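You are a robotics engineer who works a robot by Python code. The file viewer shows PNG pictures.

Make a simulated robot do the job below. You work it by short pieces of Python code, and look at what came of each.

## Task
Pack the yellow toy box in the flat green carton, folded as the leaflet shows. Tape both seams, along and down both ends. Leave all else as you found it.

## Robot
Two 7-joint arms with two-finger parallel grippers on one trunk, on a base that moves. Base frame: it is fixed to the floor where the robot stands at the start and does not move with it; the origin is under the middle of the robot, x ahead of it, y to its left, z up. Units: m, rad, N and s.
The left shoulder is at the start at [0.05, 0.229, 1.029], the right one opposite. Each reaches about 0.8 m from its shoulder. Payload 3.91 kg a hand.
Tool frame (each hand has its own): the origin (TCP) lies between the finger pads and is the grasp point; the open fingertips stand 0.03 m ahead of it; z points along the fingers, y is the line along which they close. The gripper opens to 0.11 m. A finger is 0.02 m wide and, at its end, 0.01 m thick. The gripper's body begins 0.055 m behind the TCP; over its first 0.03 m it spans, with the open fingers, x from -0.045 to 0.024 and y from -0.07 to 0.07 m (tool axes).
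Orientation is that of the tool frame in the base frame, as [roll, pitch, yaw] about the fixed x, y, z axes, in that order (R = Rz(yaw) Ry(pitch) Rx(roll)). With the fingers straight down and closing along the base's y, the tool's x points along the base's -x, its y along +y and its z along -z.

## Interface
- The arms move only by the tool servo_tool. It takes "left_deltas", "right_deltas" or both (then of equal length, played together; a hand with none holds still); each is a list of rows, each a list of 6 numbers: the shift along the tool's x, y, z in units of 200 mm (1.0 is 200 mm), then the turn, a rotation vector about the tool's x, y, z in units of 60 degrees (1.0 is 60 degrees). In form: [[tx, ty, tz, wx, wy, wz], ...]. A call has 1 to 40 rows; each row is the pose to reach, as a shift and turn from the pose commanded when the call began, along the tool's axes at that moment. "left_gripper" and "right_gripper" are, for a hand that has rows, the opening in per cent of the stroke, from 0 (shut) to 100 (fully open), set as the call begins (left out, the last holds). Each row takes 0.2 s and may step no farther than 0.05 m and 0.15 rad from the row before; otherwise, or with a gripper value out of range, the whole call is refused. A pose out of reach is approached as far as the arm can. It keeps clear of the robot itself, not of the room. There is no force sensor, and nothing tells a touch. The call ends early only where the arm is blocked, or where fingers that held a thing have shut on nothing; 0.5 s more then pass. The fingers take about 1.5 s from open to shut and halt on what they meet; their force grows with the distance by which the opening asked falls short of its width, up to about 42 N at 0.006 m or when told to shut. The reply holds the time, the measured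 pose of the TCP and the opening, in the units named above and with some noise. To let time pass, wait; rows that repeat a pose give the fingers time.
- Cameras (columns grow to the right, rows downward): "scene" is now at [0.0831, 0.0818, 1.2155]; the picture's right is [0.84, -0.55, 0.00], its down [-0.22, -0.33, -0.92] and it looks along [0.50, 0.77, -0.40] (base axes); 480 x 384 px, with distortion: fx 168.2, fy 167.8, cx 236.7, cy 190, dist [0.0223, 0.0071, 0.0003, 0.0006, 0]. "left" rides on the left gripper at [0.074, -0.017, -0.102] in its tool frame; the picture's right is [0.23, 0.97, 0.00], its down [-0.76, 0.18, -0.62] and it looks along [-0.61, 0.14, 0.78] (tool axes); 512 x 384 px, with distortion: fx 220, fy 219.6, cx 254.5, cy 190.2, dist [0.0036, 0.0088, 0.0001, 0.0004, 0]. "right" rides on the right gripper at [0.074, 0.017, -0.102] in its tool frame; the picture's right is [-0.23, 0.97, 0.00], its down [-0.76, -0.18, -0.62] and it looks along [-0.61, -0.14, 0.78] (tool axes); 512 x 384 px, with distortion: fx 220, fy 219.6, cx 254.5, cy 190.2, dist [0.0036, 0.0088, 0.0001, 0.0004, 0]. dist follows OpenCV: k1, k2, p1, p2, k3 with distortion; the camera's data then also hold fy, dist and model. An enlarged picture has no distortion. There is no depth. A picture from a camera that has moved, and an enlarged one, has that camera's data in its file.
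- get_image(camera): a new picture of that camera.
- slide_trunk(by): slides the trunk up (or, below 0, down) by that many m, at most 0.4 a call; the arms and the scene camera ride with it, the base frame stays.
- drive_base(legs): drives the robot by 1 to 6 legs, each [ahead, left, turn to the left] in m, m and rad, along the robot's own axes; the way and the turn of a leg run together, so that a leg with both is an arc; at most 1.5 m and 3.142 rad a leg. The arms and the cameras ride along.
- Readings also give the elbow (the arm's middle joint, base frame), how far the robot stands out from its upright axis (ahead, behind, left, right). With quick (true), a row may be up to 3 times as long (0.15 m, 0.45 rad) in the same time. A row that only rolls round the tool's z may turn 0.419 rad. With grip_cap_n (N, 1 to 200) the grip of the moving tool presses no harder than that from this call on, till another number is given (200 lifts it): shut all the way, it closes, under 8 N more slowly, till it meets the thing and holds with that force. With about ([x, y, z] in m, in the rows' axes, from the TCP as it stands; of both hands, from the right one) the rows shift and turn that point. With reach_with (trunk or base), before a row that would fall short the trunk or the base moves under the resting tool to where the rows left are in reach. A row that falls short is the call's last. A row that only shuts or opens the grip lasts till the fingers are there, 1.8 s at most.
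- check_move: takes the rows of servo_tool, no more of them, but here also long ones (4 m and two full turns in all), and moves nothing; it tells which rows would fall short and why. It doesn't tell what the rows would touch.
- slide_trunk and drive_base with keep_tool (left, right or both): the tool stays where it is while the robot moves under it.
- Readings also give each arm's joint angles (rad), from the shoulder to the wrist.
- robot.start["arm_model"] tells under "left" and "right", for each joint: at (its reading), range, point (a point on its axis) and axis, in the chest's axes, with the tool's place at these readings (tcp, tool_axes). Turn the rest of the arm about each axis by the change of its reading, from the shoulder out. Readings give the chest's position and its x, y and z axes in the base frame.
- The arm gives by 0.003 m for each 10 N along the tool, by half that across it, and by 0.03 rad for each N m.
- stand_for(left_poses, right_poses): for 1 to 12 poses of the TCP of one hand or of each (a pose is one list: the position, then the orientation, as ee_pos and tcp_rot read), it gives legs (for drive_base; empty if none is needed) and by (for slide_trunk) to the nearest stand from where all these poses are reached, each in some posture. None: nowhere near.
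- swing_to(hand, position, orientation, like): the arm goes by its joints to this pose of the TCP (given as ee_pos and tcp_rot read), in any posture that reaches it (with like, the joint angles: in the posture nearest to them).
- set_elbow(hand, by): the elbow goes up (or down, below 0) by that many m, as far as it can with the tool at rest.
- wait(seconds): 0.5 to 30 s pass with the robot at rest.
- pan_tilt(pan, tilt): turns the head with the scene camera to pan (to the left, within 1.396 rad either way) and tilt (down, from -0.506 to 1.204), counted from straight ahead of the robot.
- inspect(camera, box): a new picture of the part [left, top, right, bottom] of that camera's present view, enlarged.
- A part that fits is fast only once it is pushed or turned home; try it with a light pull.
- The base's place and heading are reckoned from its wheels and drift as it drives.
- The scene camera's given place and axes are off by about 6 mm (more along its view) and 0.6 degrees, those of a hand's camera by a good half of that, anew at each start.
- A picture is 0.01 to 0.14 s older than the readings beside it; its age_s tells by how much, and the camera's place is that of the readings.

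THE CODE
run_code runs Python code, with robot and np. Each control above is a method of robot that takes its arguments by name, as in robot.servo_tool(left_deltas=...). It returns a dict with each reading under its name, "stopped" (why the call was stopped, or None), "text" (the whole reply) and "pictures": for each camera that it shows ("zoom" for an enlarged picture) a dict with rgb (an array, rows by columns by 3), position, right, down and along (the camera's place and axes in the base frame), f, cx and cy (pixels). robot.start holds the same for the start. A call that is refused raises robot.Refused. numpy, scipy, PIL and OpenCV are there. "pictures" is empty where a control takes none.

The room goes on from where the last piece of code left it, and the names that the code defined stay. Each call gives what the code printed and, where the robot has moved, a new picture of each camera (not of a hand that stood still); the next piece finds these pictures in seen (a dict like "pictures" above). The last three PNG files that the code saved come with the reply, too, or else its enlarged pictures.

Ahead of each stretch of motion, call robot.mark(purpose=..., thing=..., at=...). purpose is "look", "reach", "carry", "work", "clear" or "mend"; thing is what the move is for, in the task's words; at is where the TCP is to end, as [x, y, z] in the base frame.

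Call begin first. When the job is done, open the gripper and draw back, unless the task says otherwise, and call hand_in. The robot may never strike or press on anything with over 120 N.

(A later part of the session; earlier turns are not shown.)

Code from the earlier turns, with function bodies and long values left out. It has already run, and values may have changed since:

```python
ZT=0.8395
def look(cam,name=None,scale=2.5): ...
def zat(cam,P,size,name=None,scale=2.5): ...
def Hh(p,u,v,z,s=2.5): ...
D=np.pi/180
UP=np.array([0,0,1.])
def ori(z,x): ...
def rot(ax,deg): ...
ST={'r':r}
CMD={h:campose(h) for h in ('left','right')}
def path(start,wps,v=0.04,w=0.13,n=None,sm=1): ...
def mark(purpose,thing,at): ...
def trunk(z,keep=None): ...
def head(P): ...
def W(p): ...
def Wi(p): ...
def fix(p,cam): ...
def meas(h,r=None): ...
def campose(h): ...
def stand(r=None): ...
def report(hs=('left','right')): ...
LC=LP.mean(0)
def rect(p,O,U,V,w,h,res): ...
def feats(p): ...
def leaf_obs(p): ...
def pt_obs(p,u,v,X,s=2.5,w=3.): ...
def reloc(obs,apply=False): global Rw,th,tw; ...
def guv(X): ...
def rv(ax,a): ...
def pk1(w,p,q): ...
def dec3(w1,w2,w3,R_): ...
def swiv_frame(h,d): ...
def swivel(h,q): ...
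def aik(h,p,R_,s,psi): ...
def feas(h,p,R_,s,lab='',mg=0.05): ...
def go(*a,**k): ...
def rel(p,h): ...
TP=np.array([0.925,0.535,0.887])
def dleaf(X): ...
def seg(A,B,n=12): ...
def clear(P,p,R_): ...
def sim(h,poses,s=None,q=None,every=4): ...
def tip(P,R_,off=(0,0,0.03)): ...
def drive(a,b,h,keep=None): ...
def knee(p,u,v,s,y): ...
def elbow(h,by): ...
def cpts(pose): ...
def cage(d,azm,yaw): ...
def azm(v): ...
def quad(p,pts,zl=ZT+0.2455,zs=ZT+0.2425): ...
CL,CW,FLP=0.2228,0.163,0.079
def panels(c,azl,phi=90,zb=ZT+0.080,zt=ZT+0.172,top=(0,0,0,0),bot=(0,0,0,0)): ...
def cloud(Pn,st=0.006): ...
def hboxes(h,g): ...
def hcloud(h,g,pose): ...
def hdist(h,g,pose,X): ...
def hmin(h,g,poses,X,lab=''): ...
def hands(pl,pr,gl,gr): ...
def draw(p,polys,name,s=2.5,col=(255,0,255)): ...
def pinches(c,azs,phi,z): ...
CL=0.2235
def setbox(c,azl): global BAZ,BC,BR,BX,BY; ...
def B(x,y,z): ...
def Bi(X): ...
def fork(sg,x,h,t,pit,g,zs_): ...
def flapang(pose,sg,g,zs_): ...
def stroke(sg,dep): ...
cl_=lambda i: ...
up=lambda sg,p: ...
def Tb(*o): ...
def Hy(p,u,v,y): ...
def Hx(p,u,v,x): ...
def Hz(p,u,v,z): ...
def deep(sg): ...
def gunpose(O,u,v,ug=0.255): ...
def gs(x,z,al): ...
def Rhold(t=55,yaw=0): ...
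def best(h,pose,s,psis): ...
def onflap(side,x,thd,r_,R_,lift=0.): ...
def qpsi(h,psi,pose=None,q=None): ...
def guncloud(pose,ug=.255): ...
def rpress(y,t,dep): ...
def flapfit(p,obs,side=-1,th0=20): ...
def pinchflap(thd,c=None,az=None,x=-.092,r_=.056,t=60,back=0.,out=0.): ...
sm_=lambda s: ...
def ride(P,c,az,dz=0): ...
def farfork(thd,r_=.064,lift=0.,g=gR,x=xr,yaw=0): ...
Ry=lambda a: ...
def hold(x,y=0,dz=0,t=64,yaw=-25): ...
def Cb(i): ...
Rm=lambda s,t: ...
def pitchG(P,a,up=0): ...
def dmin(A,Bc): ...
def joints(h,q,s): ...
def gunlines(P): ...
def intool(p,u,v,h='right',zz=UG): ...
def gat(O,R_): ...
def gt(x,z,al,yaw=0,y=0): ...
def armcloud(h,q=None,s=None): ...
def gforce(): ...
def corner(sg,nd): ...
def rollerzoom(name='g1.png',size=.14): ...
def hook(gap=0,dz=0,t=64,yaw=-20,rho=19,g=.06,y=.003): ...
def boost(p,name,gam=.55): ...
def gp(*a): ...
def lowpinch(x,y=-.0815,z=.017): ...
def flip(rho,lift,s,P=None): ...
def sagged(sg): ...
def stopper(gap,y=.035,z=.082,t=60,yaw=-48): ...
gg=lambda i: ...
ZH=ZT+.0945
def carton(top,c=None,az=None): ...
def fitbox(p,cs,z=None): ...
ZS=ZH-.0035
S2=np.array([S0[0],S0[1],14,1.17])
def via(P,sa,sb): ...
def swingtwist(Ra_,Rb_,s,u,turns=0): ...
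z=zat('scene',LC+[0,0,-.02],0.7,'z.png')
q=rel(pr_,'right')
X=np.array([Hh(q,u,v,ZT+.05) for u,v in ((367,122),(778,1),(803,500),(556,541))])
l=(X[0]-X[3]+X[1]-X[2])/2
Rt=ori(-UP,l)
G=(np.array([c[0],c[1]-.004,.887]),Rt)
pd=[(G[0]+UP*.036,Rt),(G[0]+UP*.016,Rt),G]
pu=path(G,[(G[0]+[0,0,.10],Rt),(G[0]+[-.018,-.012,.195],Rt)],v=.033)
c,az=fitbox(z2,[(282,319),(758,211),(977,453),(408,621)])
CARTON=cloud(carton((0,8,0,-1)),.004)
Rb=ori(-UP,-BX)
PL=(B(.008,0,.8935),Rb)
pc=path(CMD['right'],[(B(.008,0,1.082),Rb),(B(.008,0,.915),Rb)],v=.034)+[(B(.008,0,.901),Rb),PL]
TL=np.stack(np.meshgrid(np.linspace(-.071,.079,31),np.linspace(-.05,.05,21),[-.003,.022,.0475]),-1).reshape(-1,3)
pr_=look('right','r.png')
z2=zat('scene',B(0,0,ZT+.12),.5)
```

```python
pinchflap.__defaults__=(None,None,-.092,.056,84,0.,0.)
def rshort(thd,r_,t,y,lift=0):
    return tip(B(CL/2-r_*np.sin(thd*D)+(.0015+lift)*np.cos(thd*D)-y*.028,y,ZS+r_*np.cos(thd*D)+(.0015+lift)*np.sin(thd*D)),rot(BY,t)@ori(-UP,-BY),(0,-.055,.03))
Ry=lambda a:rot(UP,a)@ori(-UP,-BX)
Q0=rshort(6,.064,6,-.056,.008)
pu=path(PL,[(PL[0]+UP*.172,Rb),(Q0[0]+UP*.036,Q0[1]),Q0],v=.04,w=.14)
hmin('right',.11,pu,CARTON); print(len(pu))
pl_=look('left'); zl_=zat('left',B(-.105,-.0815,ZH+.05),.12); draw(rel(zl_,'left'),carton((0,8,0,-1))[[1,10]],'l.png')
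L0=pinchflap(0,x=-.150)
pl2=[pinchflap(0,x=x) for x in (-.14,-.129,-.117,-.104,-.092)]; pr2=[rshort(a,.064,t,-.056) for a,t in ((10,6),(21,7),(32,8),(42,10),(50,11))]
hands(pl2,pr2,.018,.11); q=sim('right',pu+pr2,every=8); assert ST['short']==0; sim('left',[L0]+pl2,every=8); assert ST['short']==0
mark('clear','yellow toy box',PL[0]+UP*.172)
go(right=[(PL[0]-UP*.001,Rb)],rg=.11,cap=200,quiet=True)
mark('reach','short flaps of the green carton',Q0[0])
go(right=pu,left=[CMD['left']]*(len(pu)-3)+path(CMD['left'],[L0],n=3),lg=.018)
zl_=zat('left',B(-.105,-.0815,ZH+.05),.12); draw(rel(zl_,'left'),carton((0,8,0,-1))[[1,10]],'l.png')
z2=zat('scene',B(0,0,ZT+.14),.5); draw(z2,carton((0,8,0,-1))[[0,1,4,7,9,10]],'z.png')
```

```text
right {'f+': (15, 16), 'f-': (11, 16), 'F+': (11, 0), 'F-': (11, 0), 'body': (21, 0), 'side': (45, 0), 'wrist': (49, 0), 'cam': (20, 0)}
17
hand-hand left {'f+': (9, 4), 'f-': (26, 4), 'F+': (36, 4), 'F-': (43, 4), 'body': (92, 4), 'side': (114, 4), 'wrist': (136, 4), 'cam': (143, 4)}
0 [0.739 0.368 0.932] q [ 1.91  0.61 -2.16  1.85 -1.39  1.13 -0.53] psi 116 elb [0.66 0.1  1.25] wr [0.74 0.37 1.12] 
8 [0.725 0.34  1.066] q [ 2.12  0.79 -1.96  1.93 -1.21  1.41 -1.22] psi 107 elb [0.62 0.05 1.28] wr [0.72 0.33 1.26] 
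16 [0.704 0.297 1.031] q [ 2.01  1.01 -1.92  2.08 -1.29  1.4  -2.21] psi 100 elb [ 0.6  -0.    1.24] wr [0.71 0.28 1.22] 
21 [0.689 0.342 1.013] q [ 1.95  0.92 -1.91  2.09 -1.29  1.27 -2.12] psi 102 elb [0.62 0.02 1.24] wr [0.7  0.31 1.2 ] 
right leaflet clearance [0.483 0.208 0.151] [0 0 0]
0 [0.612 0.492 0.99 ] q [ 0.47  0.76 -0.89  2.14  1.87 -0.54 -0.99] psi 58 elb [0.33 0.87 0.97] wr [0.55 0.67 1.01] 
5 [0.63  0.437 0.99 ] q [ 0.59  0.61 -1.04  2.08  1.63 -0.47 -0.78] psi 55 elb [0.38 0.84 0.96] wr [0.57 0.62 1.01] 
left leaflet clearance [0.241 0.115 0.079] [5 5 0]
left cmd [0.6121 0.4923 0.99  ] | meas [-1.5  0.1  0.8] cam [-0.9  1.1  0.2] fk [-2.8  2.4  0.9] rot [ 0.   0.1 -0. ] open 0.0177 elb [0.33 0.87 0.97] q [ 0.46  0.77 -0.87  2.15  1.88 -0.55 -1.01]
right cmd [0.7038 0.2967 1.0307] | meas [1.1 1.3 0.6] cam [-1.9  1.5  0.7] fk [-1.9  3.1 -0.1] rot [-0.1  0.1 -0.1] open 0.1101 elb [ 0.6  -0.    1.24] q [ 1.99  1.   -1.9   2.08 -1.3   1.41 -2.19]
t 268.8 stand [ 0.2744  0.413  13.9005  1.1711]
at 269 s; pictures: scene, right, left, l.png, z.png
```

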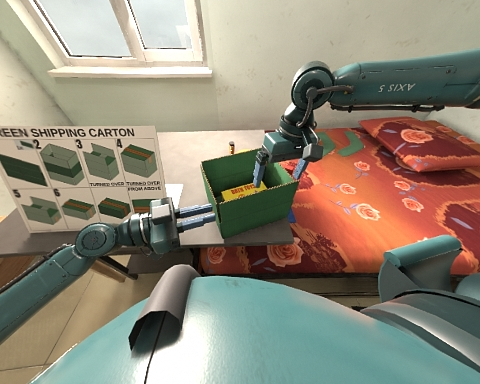

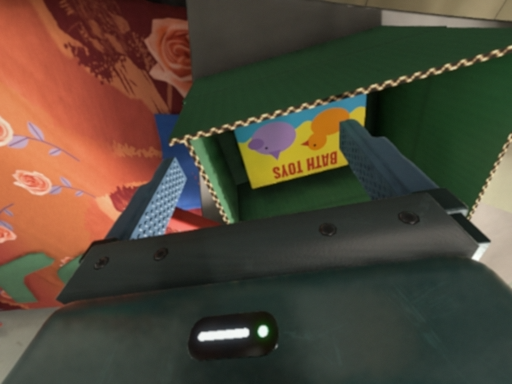

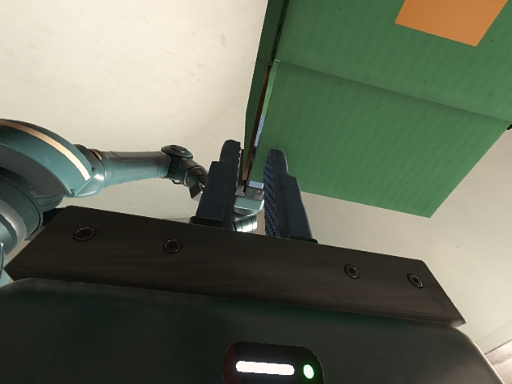

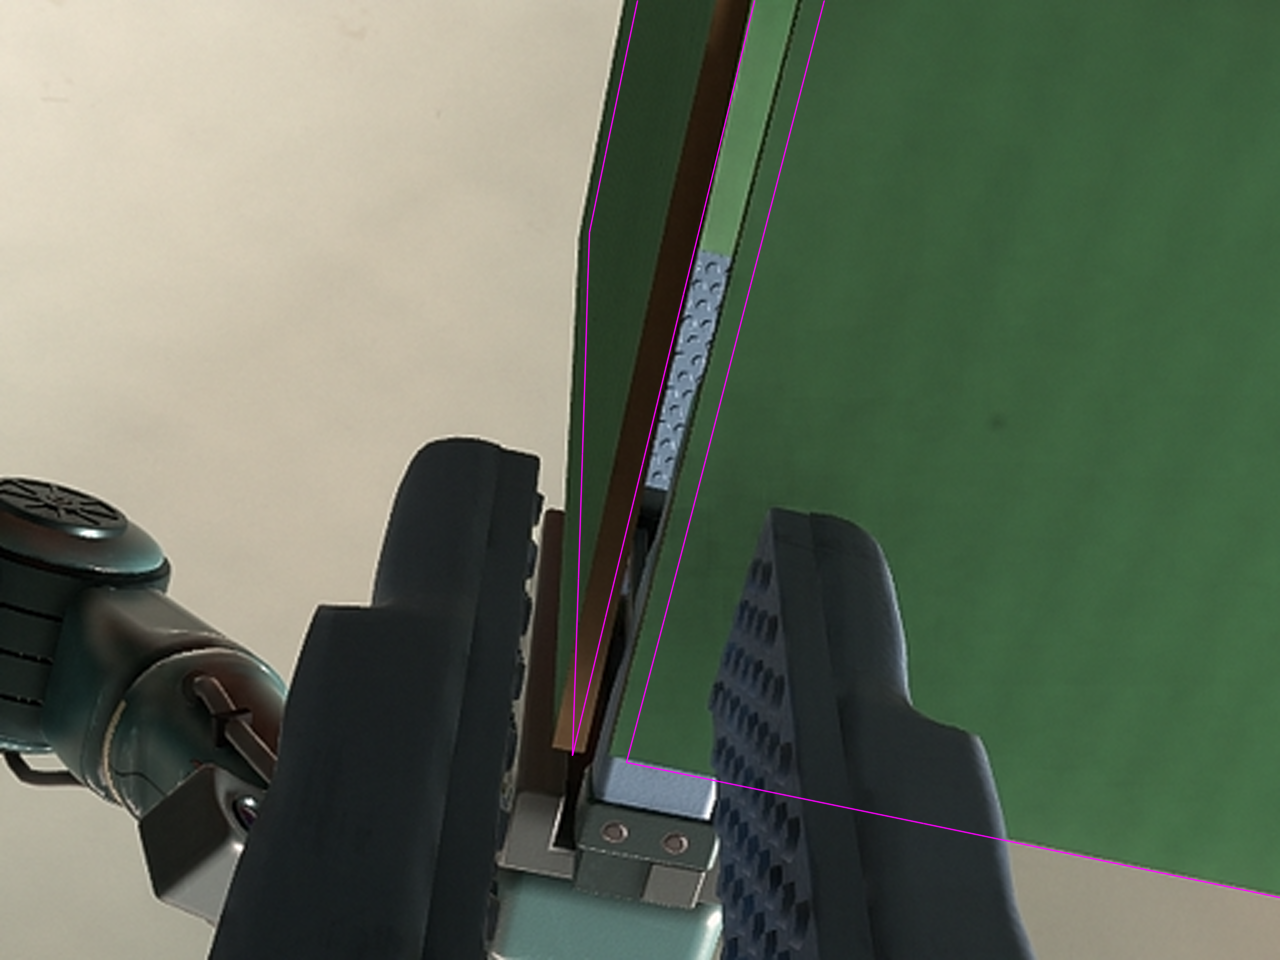

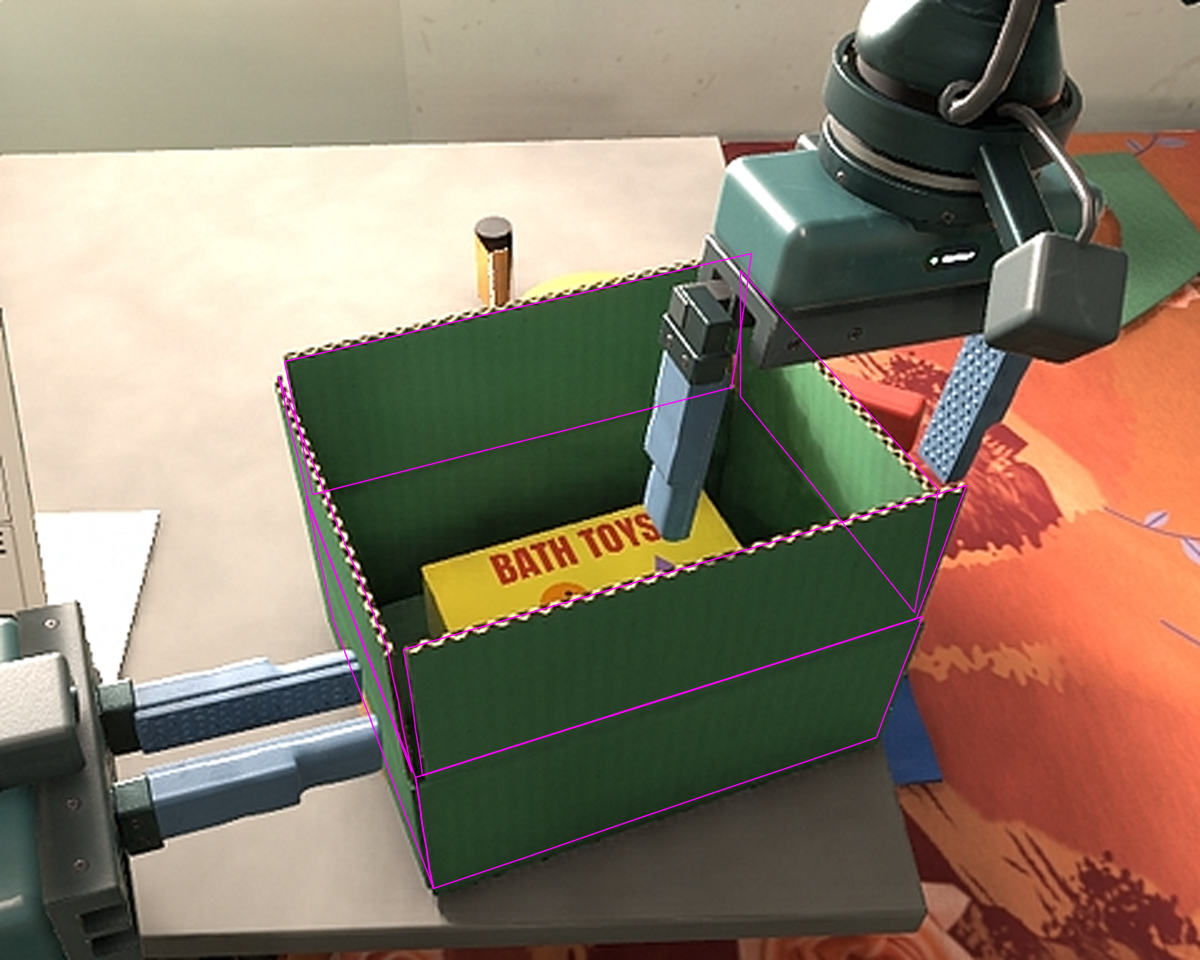

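```python
setbox(B(0,-.001,0),BAZ)
pl2=[pinchflap(0,x=x) for x in (-.14,-.129,-.117,-.104,-.092)]; pr2=[rshort(a,.064,t,y) for a,t,y in ((12,6,-.055),(22,7,-.055),(32,8,-.055),(42,10,-.055),(50,12,-.052))]
mark('work','short flaps of the green carton',rshort(95,.057,0,.03)[0])
go(left=pl2,right=pr2)
pl_=look('left'); Pn=carton((0,50,0,46)); draw(pl_,Pn[[0,1,9,10]],'l.png'); pr_=look('right'); draw(pr_,Pn[[1,4,10]],'r.png')
z2=zat('scene',B(0,0,ZT+.14),.5); draw(z2,Pn[[0,1,4,7,9,10]],'z.png')
```

```text
left cmd [0.6294 0.4369 0.99  ] | meas [-1.9  0.9  2.2] cam [-2.7 -0.3  0.2] fk [-3.5  2.2  0.4] rot [-0.   0.2  0.1] open 0.0177 elb [0.37 0.84 0.95] q [ 0.57  0.61 -1.02  2.09  1.63 -0.48 -0.78]
right cmd [0.6919 0.3421 1.0136] | meas [0.1 1.9 1.3] cam [-0.7  0.8  1.3] fk [-0.9  2.3  0. ] rot [-0.3  0.   0. ] open 0.1101 elb [0.62 0.02 1.24] q [ 1.93  0.92 -1.89  2.08 -1.29  1.26 -2.13]
t 270.3 stand [ 0.2744  0.413  13.9005  1.1703]
at 270 s; pictures: scene, right, left, l.png, r.png, z.png
```

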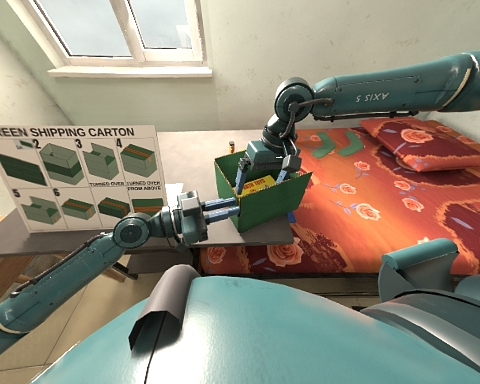

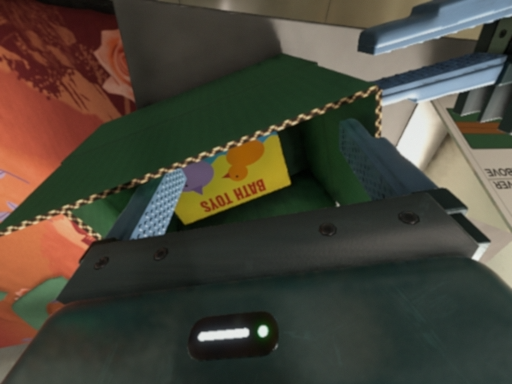

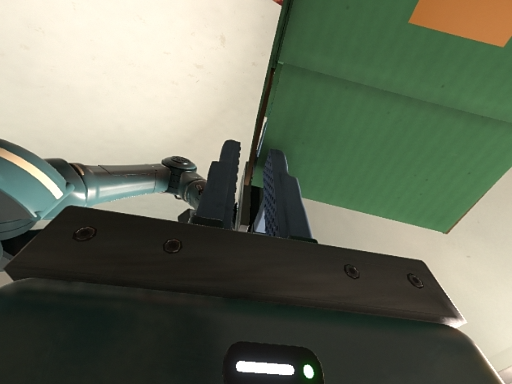

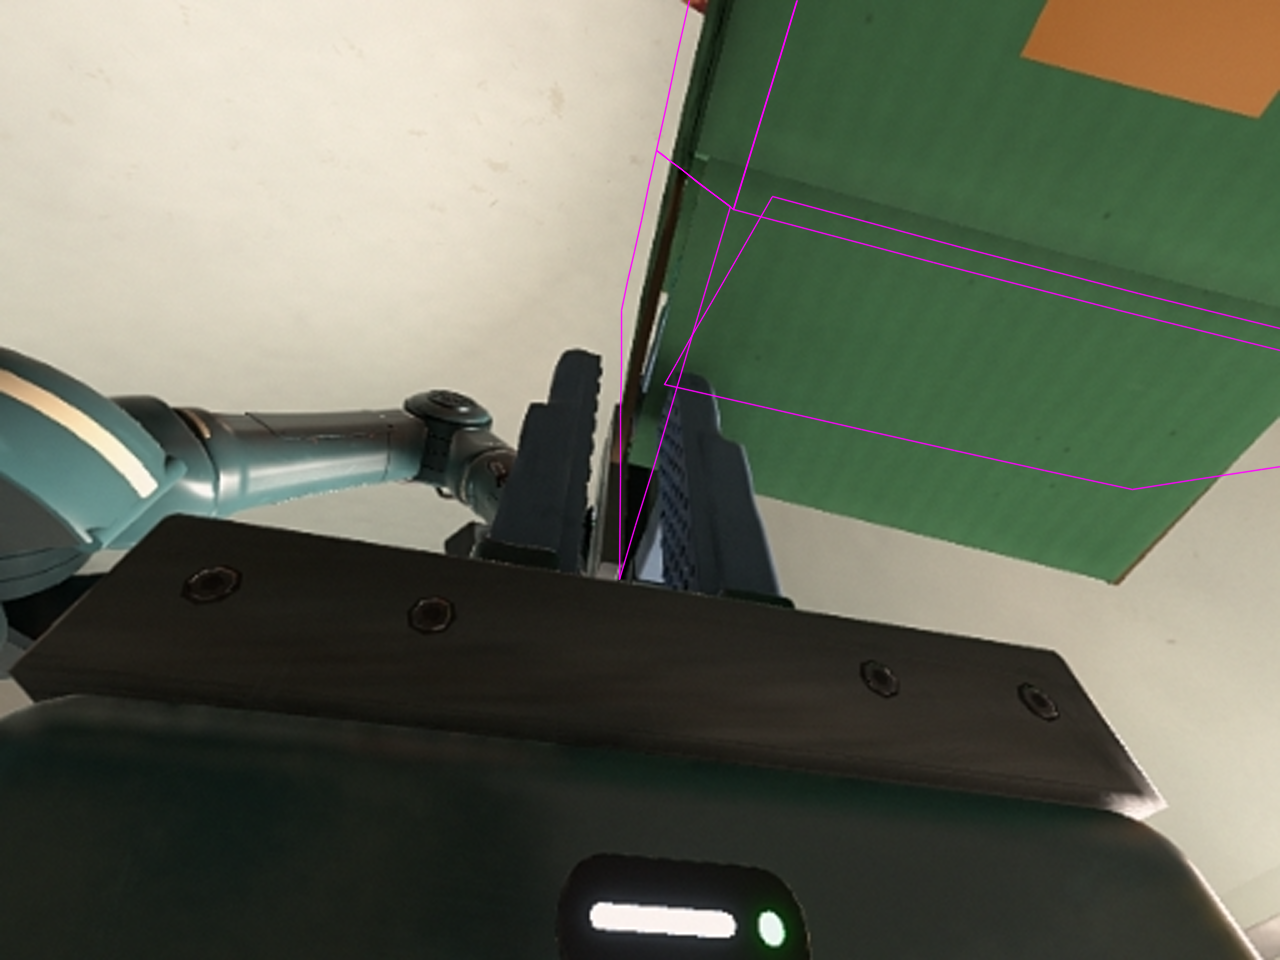

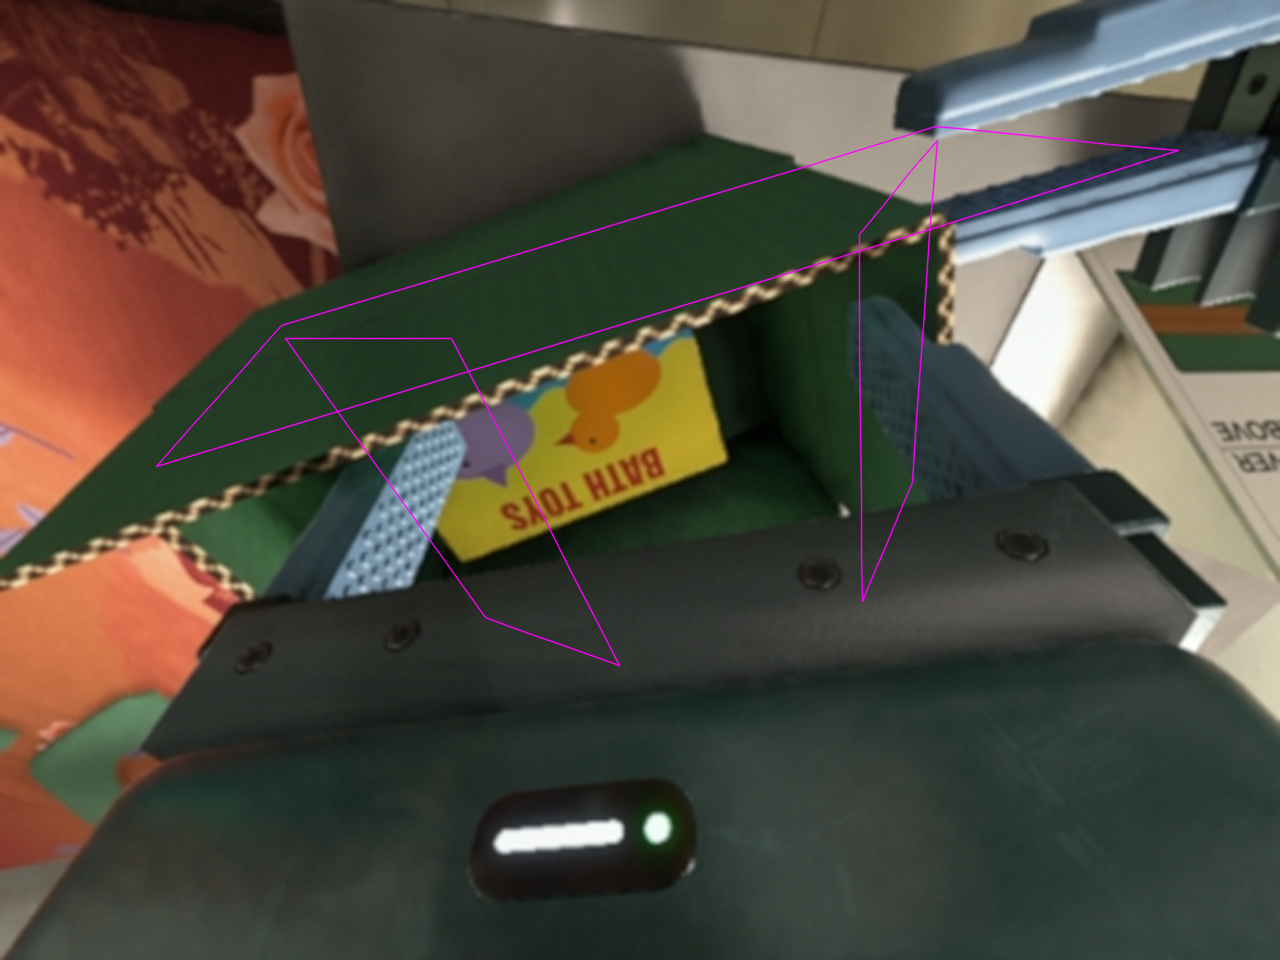

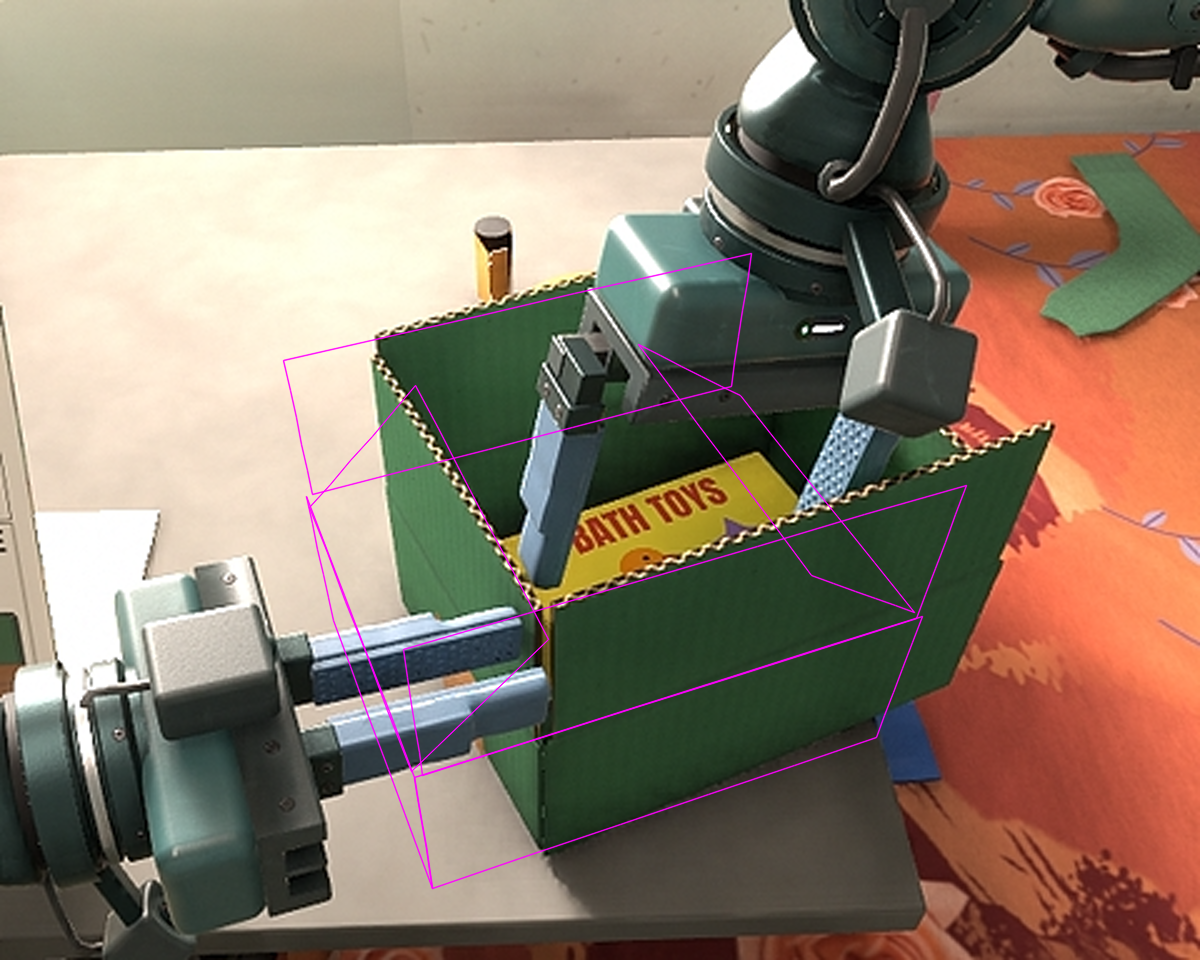

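```python
BOX2=(BC.copy(),BAZ)
nl,e=Tb((z2,553,603),(pr_,940,219)); print(nl,e)
zz=ZH+FLP; X=[Hh(z2,553,603,zz),Hh(z2,1050,426,zz),Hh(z2,378,337,zz)]; print([Bi(x) for x in X],'az',azm(X[1]-X[0]),'len',np.linalg.norm(X[1]-X[0]),'foot',Bi(Hh(z2,545,850,ZT)))
cN=(X[1]+X[2])/2; azN=azm(X[1]-X[0]); print(cN,azN)
setbox(cN,azN)
print('right flap tip',Hy(pr_,170,530,-.076),Hy(z2,965,450,-.076))
print('left tips',[Bi(CMD['left'][0]+CMD['left'][1]@[0,s*.009,.03])-[0,0,ZT] for s in (-1,1)],'right tips',[Bi(CMD['right'][0]+CMD['right'][1]@[0,s*.06,.03])-[0,0,ZT] for s in (-1,1)])
Pn=carton((0,25,0,2)); draw(z2,Pn[[0,1,4,7,9,10]],'z.png'); zl_=zat('left',B(-.105,-.0815,ZH+.045),.1); boost(zl_,'l.png'); zat('right',B(-.105,-.0815,ZH+.075),.06,'r.png');
```

```text
[-0.0535 -0.0833  0.1762] 0.0006
[array([-0.0528, -0.0805,  1.013 ]), array([ 0.1602, -0.0654,  1.013 ]), array([-0.0702,  0.0825,  1.013 ])] az -67.6167698039159 len 0.21356540371591204 foot [-0.056  -0.0809  0.8395]
[0.758  0.3352 1.013 ] -67.6167698039159
right flap tip [ 0.0777 -0.076   0.1644] [ 0.075  -0.076   0.1694]
left tips [array([-0.1139, -0.0912,  0.1474]), array([-0.1126, -0.0733,  0.1474])] right tips [array([ 0.0207, -0.0622,  0.1322]), array([-0.0964, -0.0539,  0.1572])]
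at 270 s; pictures: z.png, l.png, r.png
```

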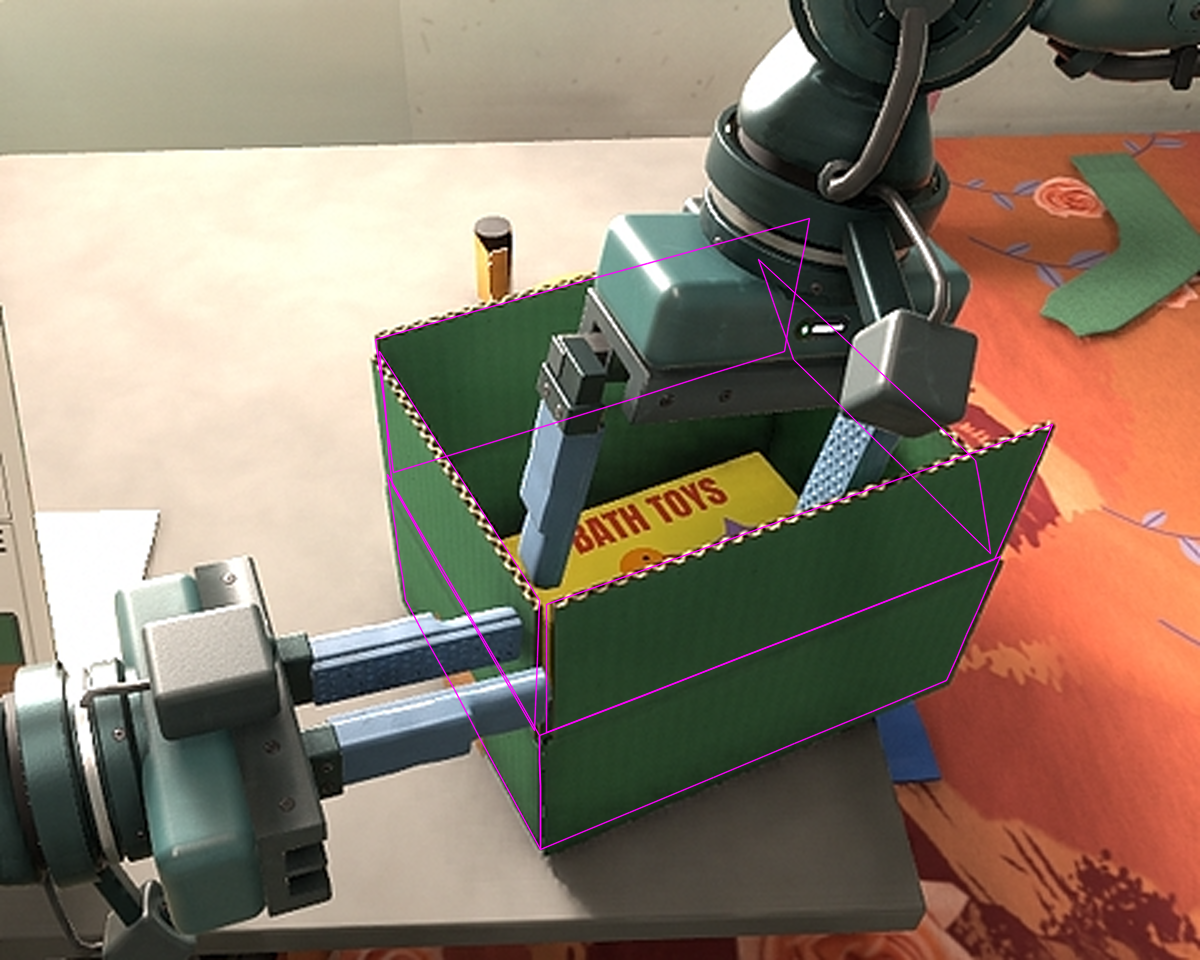

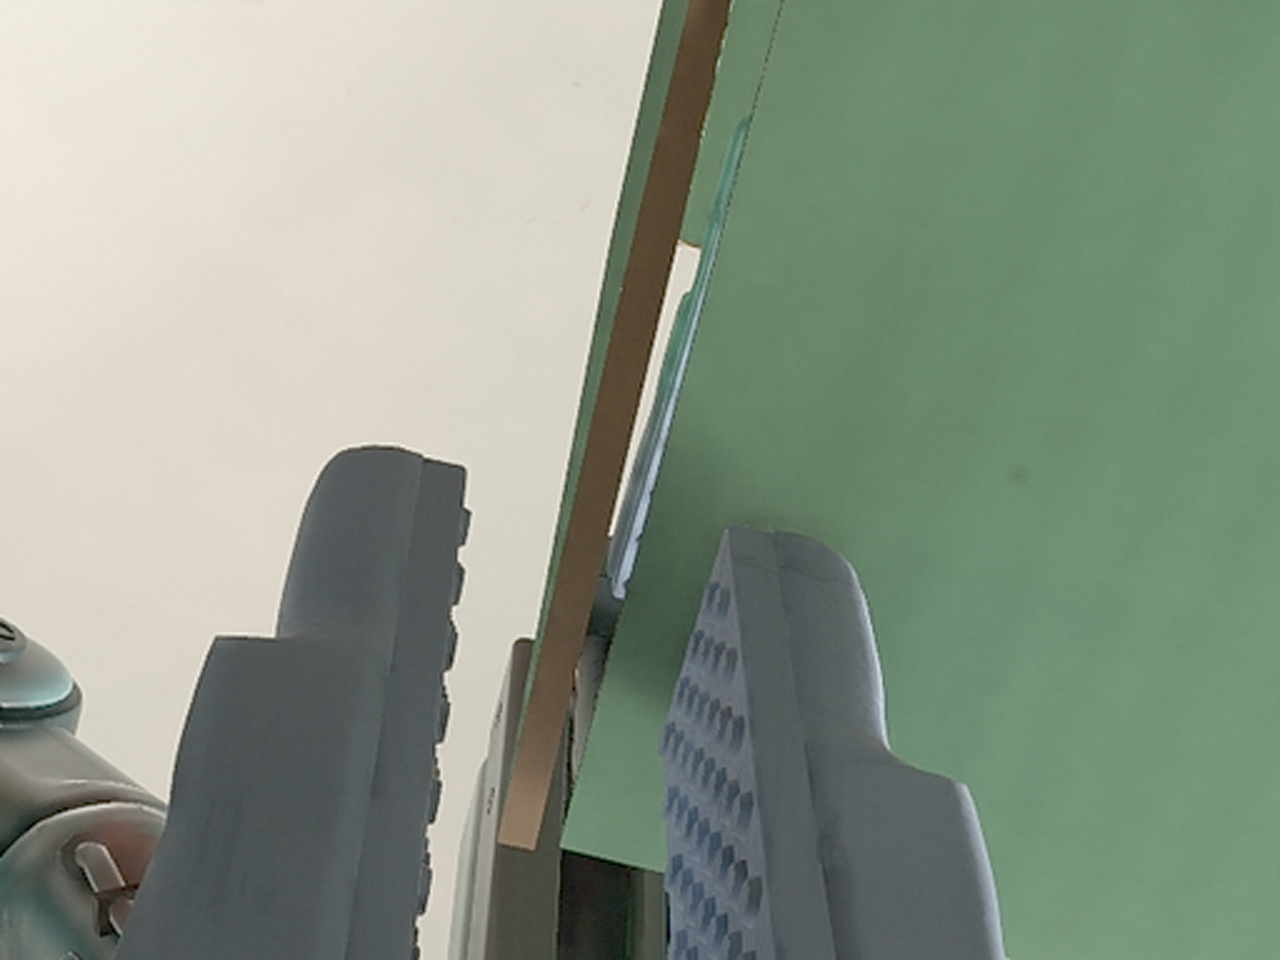

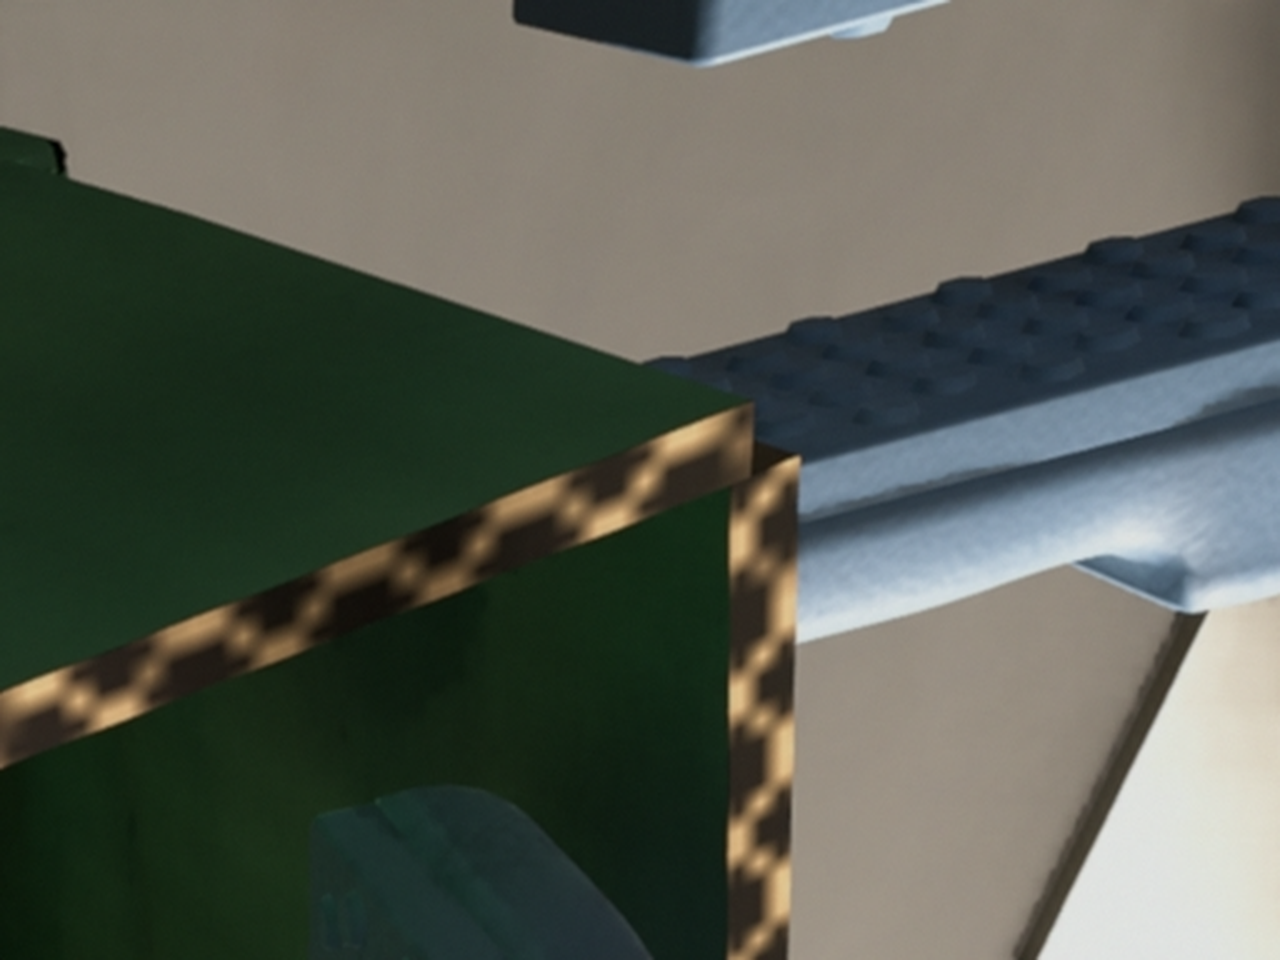

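```python
def rwall(gap,z,t=22,y=-.056): return tip(B(.1135-y*.028+gap,y,ZS+z),rot(BY,t)@ori(-UP,-BY),(0,-.055,.03))
CARTON=cloud(carton((0,26,0,2)),.003)
R0=CMD['right']
pa=path(R0,[(R0[0]+UP*.052+BX*.025,R0[1]),rwall(-.02,.09,16),rwall(.009,.04,20),rwall(.005,-.006)],v=.036)
hmin('right',.11,pa,CARTON); W0=rwall(0,-.006)
setbox(*BOX2); setbox(B(.001,.0012,0),BAZ+.6); W1=rwall(0,-.006)
pb=path(W0,[W1],n=5)
sim('right',pa+pb,every=20); assert ST['short']==0
mark('mend','green carton',W1[0])
go(right=pa+pb); report(['left'])
pl_=look('left'); Pn=carton((0,26,0,46)); draw(pl_,Pn[[0,1,9,10]],'l.png'); pr_=look('right'); draw(pr_,Pn[[1,4,10]],'r.png')
z2=zat('scene',B(0,0,ZT+.14),.5); draw(z2,Pn[[0,1,4,7,9,10]],'z.png')
```

```text
right {'f+': (15, 6), 'f-': (6, 6), 'F+': (14, 6), 'F-': (12, 0), 'body': (6, 6), 'side': (52, 6), 'wrist': (51, 6), 'cam': (50, 6)}
0 [0.697 0.329 1.04 ] q [ 1.98  0.97 -1.87  2.06 -1.23  1.33 -2.19] psi 100 elb [0.61 0.01 1.24] wr [0.71 0.29 1.23] 
11 [0.709 0.285 0.973] q [ 1.82  1.17 -1.93  2.03 -1.24  1.16 -2.47] psi 99 elb [ 0.58 -0.03  1.2 ] wr [0.73 0.22 1.15] 
right leaflet clearance [0.518 0.311 0.254] [0 0 0]
right cmd [0.7087 0.2852 0.9729] | meas [ 0.6 -1.1 -1. ] cam [-0.4 -1.6 -2.1] fk [-1.1  0.7 -1.5] rot [-0.5  0.   0.1] open 0.1101 elb [ 0.58 -0.03  1.2 ] q [ 1.81  1.17 -1.93  2.04 -1.25  1.16 -2.46]
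t 273.1 stand [ 0.2744  0.413  13.9005  1.1708]
left cmd [0.6294 0.4369 0.99  ] | meas [-2.5  2.1  1.9] cam [-2.4  2.5 -0.3] fk [-3.4  4.2  0.5] rot [0.1 0.1 0.1] open 0.0177 elb [0.38 0.84 0.95] q [ 0.57  0.62 -1.02  2.1   1.62 -0.48 -0.78]
t 273.1 stand [ 0.2744  0.413  13.9005  1.1708]
at 273 s; pictures: scene, right, l.png, r.png, z.png
```

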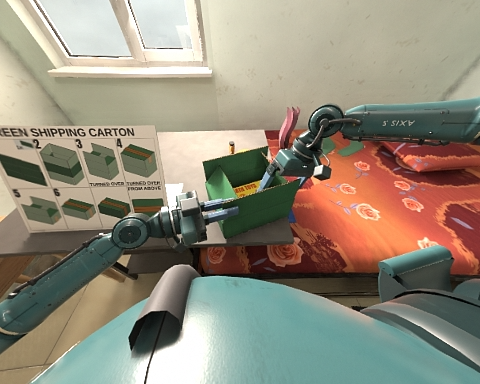

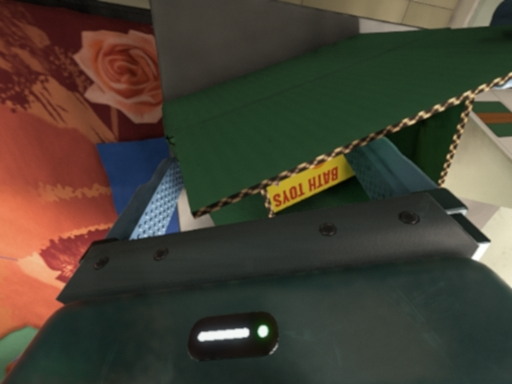

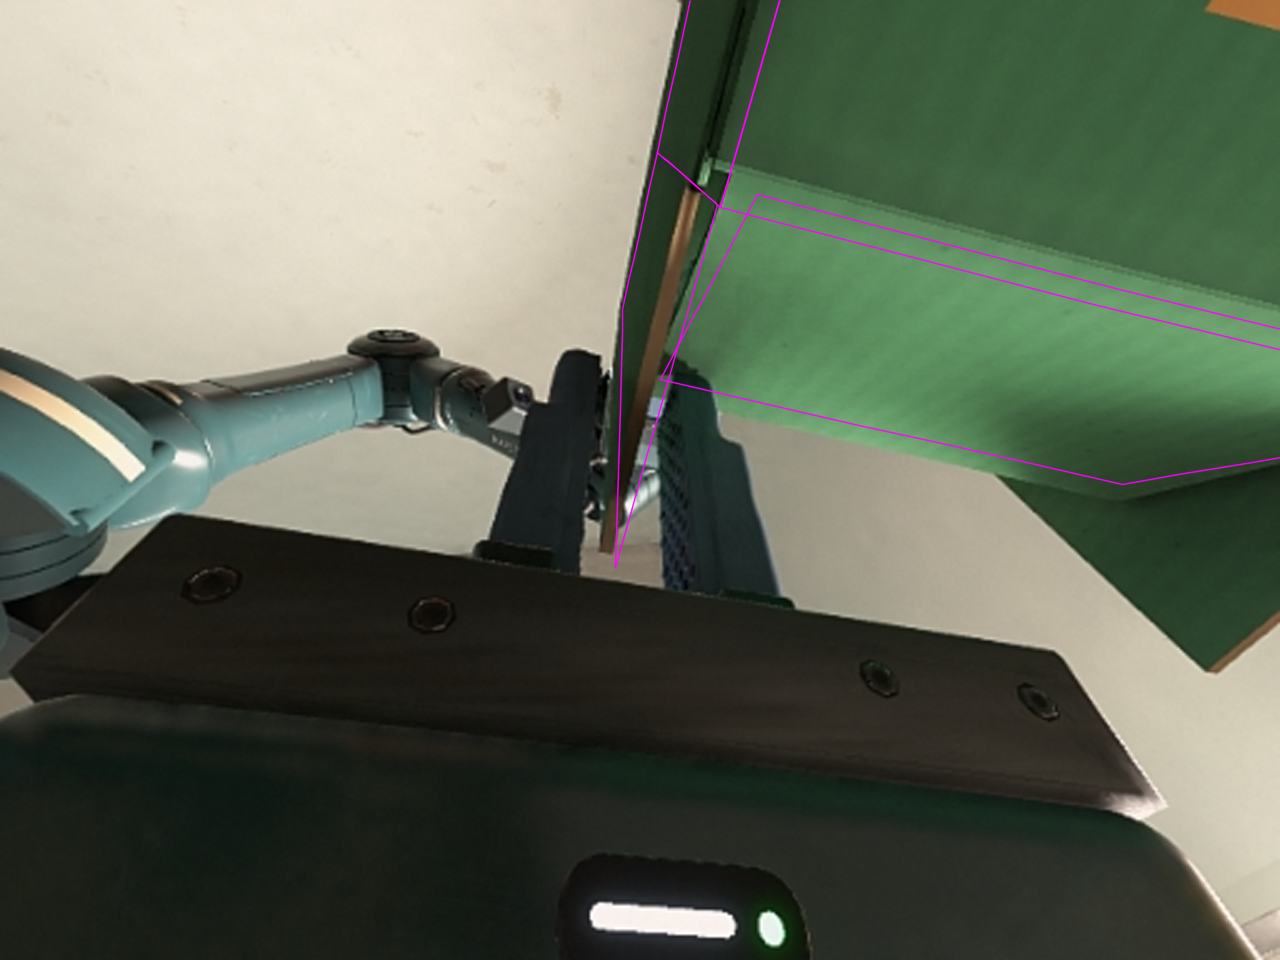

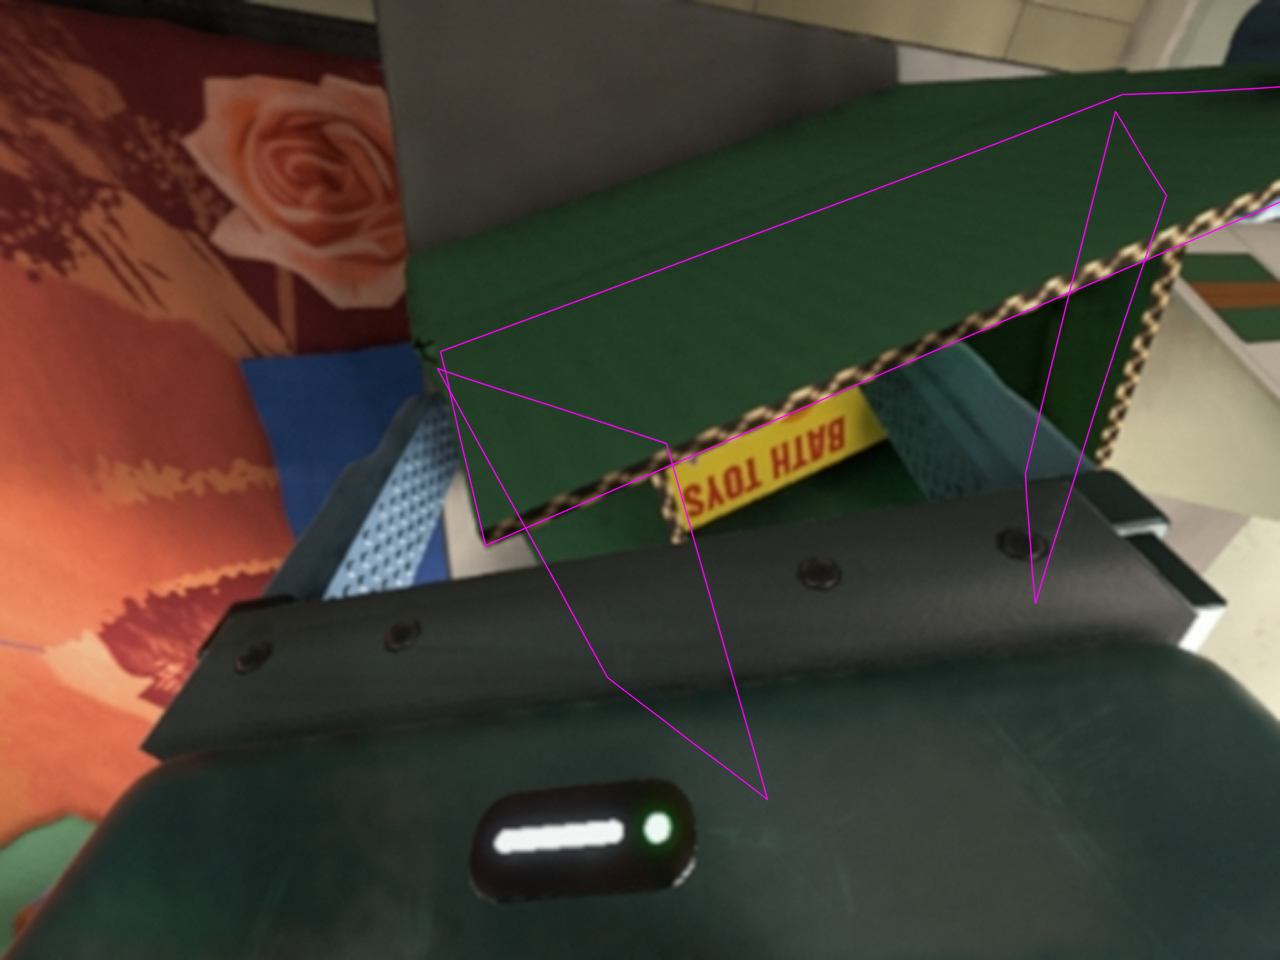

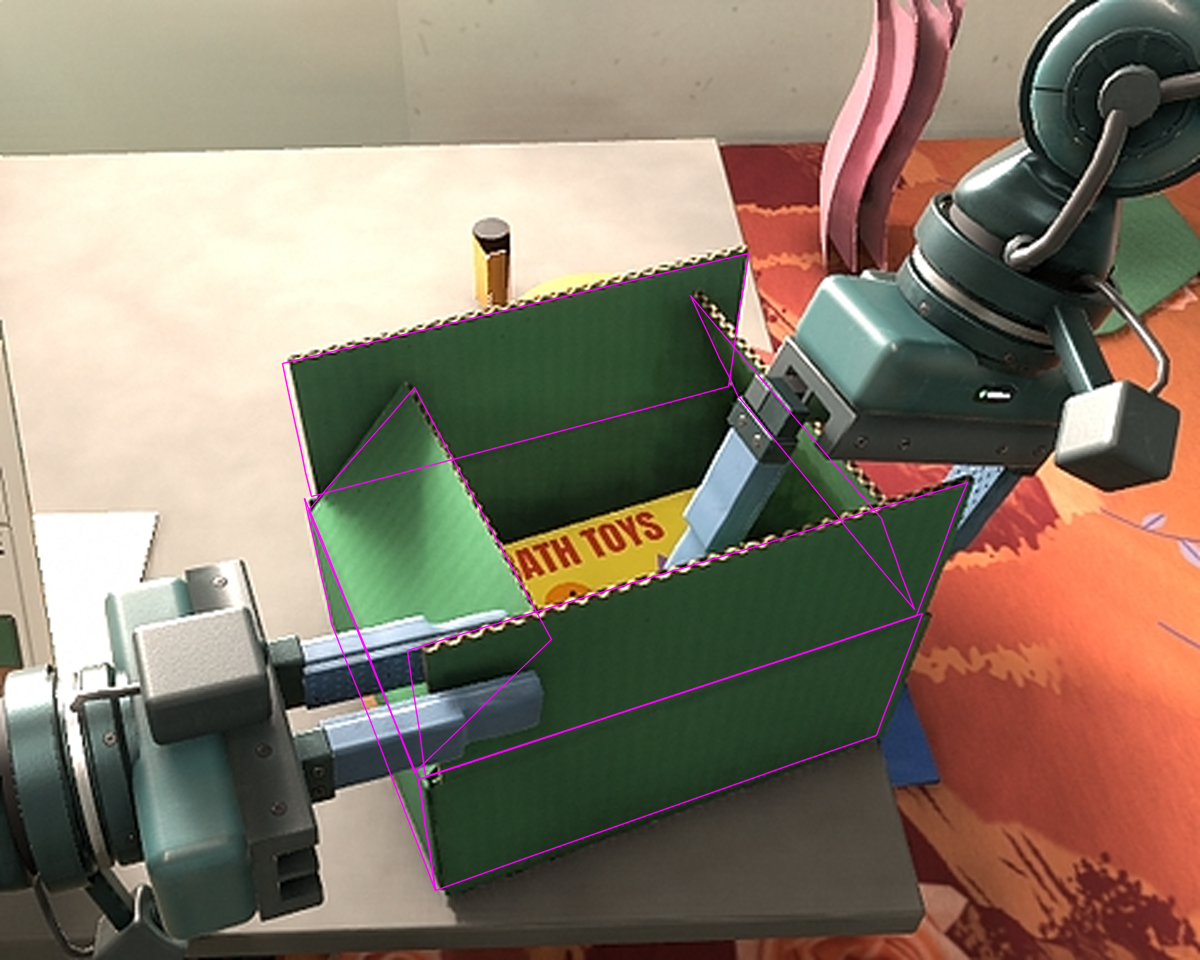

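```python
c,az=fitbox(z2,[(290,358),(746,248),(968,481),(424,648)]); print(Bi(c))
setbox(B(Bi(c)[0],-.001,0),BOX2[1]); print(Bi(CMD['left'][0]))
mark('work','short flaps of the green carton',rshort(96,.057,0,.03)[0])
go(left=[CMD['left']],lg=0,quiet=True); print(ST['r']['left_opening']); assert .001<ST['r']['left_opening']<.005
pa=path(CMD['right'],[rwall(.007,.012,20,-.05),rshort(25,.064,12,.028,.007)],n=4)
pb=[rshort(a,r_,t,.03) for a,r_,t in ((34,.065,12),(45,.067,13),(55,.069,14),(63,.071,15))]
print([(Bi(p[0]+p[1]@[0,.055,.03])-[0,0,ZS]).round(3) for p in pb])
hmin('right',.11,pa,cloud(carton((0,25,0,45)),.003)); sim('right',pa+pb,every=20); assert ST['short']==0
go(right=pa+pb); report(['left'])
Pn=carton((0,63,0,45)); pr_=look('right'); draw(pr_,Pn[[1,4,10]],'r.png')
z2=zat('scene',B(0,0,ZT+.14),.42); draw(z2,Pn[[0,1,4,7,9,10]],'z.png')
```

```text
centre [0.7392 0.3724] az -70.66520813274015 phi 91.66470299750074 len 0.21374593586202287 0.16615609059664718
[0.0027 0.0012 1.013 ]
[-0.0957 -0.0817  0.99  ]
0.0027
[array([-0.032,  0.03 ,  0.078]), array([-0.043,  0.03 ,  0.073]), array([-0.051,  0.03 ,  0.067]), array([-0.058,  0.03 ,  0.062])]
 right {'f+': (32, 0), 'f-': (8, 0), 'F+': (31, 0), 'F-': (25, 3), 'body': (29, 0), 'side': (66, 0), 'wrist': (68, 0), 'cam': (61, 0)}
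0 [0.723 0.29  0.992] q [ 1.85  1.12 -1.91  1.99 -1.24  1.22 -2.44] psi 98 elb [ 0.59 -0.02  1.21] wr [0.74 0.23 1.17] 
7 [0.767 0.378 1.007] q [ 1.84  0.76 -1.87  1.74 -1.22  1.24 -2.33] psi 102 elb [0.65 0.06 1.23] wr [0.78 0.33 1.19] 
right leaflet clearance [0.507 0.248 0.186] [7 7 7]
right cmd [0.7665 0.3784 1.0073] | meas [-0.1  0.5  0.2] cam [-1.1  0.2  1.2] fk [-1.1  1.2 -0.4] rot [-0.4 -0.3  0.2] open 0.1101 elb [0.66 0.06 1.23] q [ 1.84  0.76 -1.86  1.74 -1.23  1.24 -2.31]
t 275.9 stand [ 0.2744  0.413  13.9005  1.1708]
left cmd [0.6294 0.4369 0.99  ] | meas [-0.8  0.7  0.5] cam [-2.8  0.2 -0.3] fk [-4.   2.4  0.9] rot [0.1 0.1 0.5] open 0.0027 elb [0.37 0.84 0.96] q [ 0.57  0.62 -1.02  2.1   1.6  -0.47 -0.75]
t 275.9 stand [ 0.2744  0.413  13.9005  1.1708]
at 276 s; pictures: scene, right, left, r.png, z.png
```

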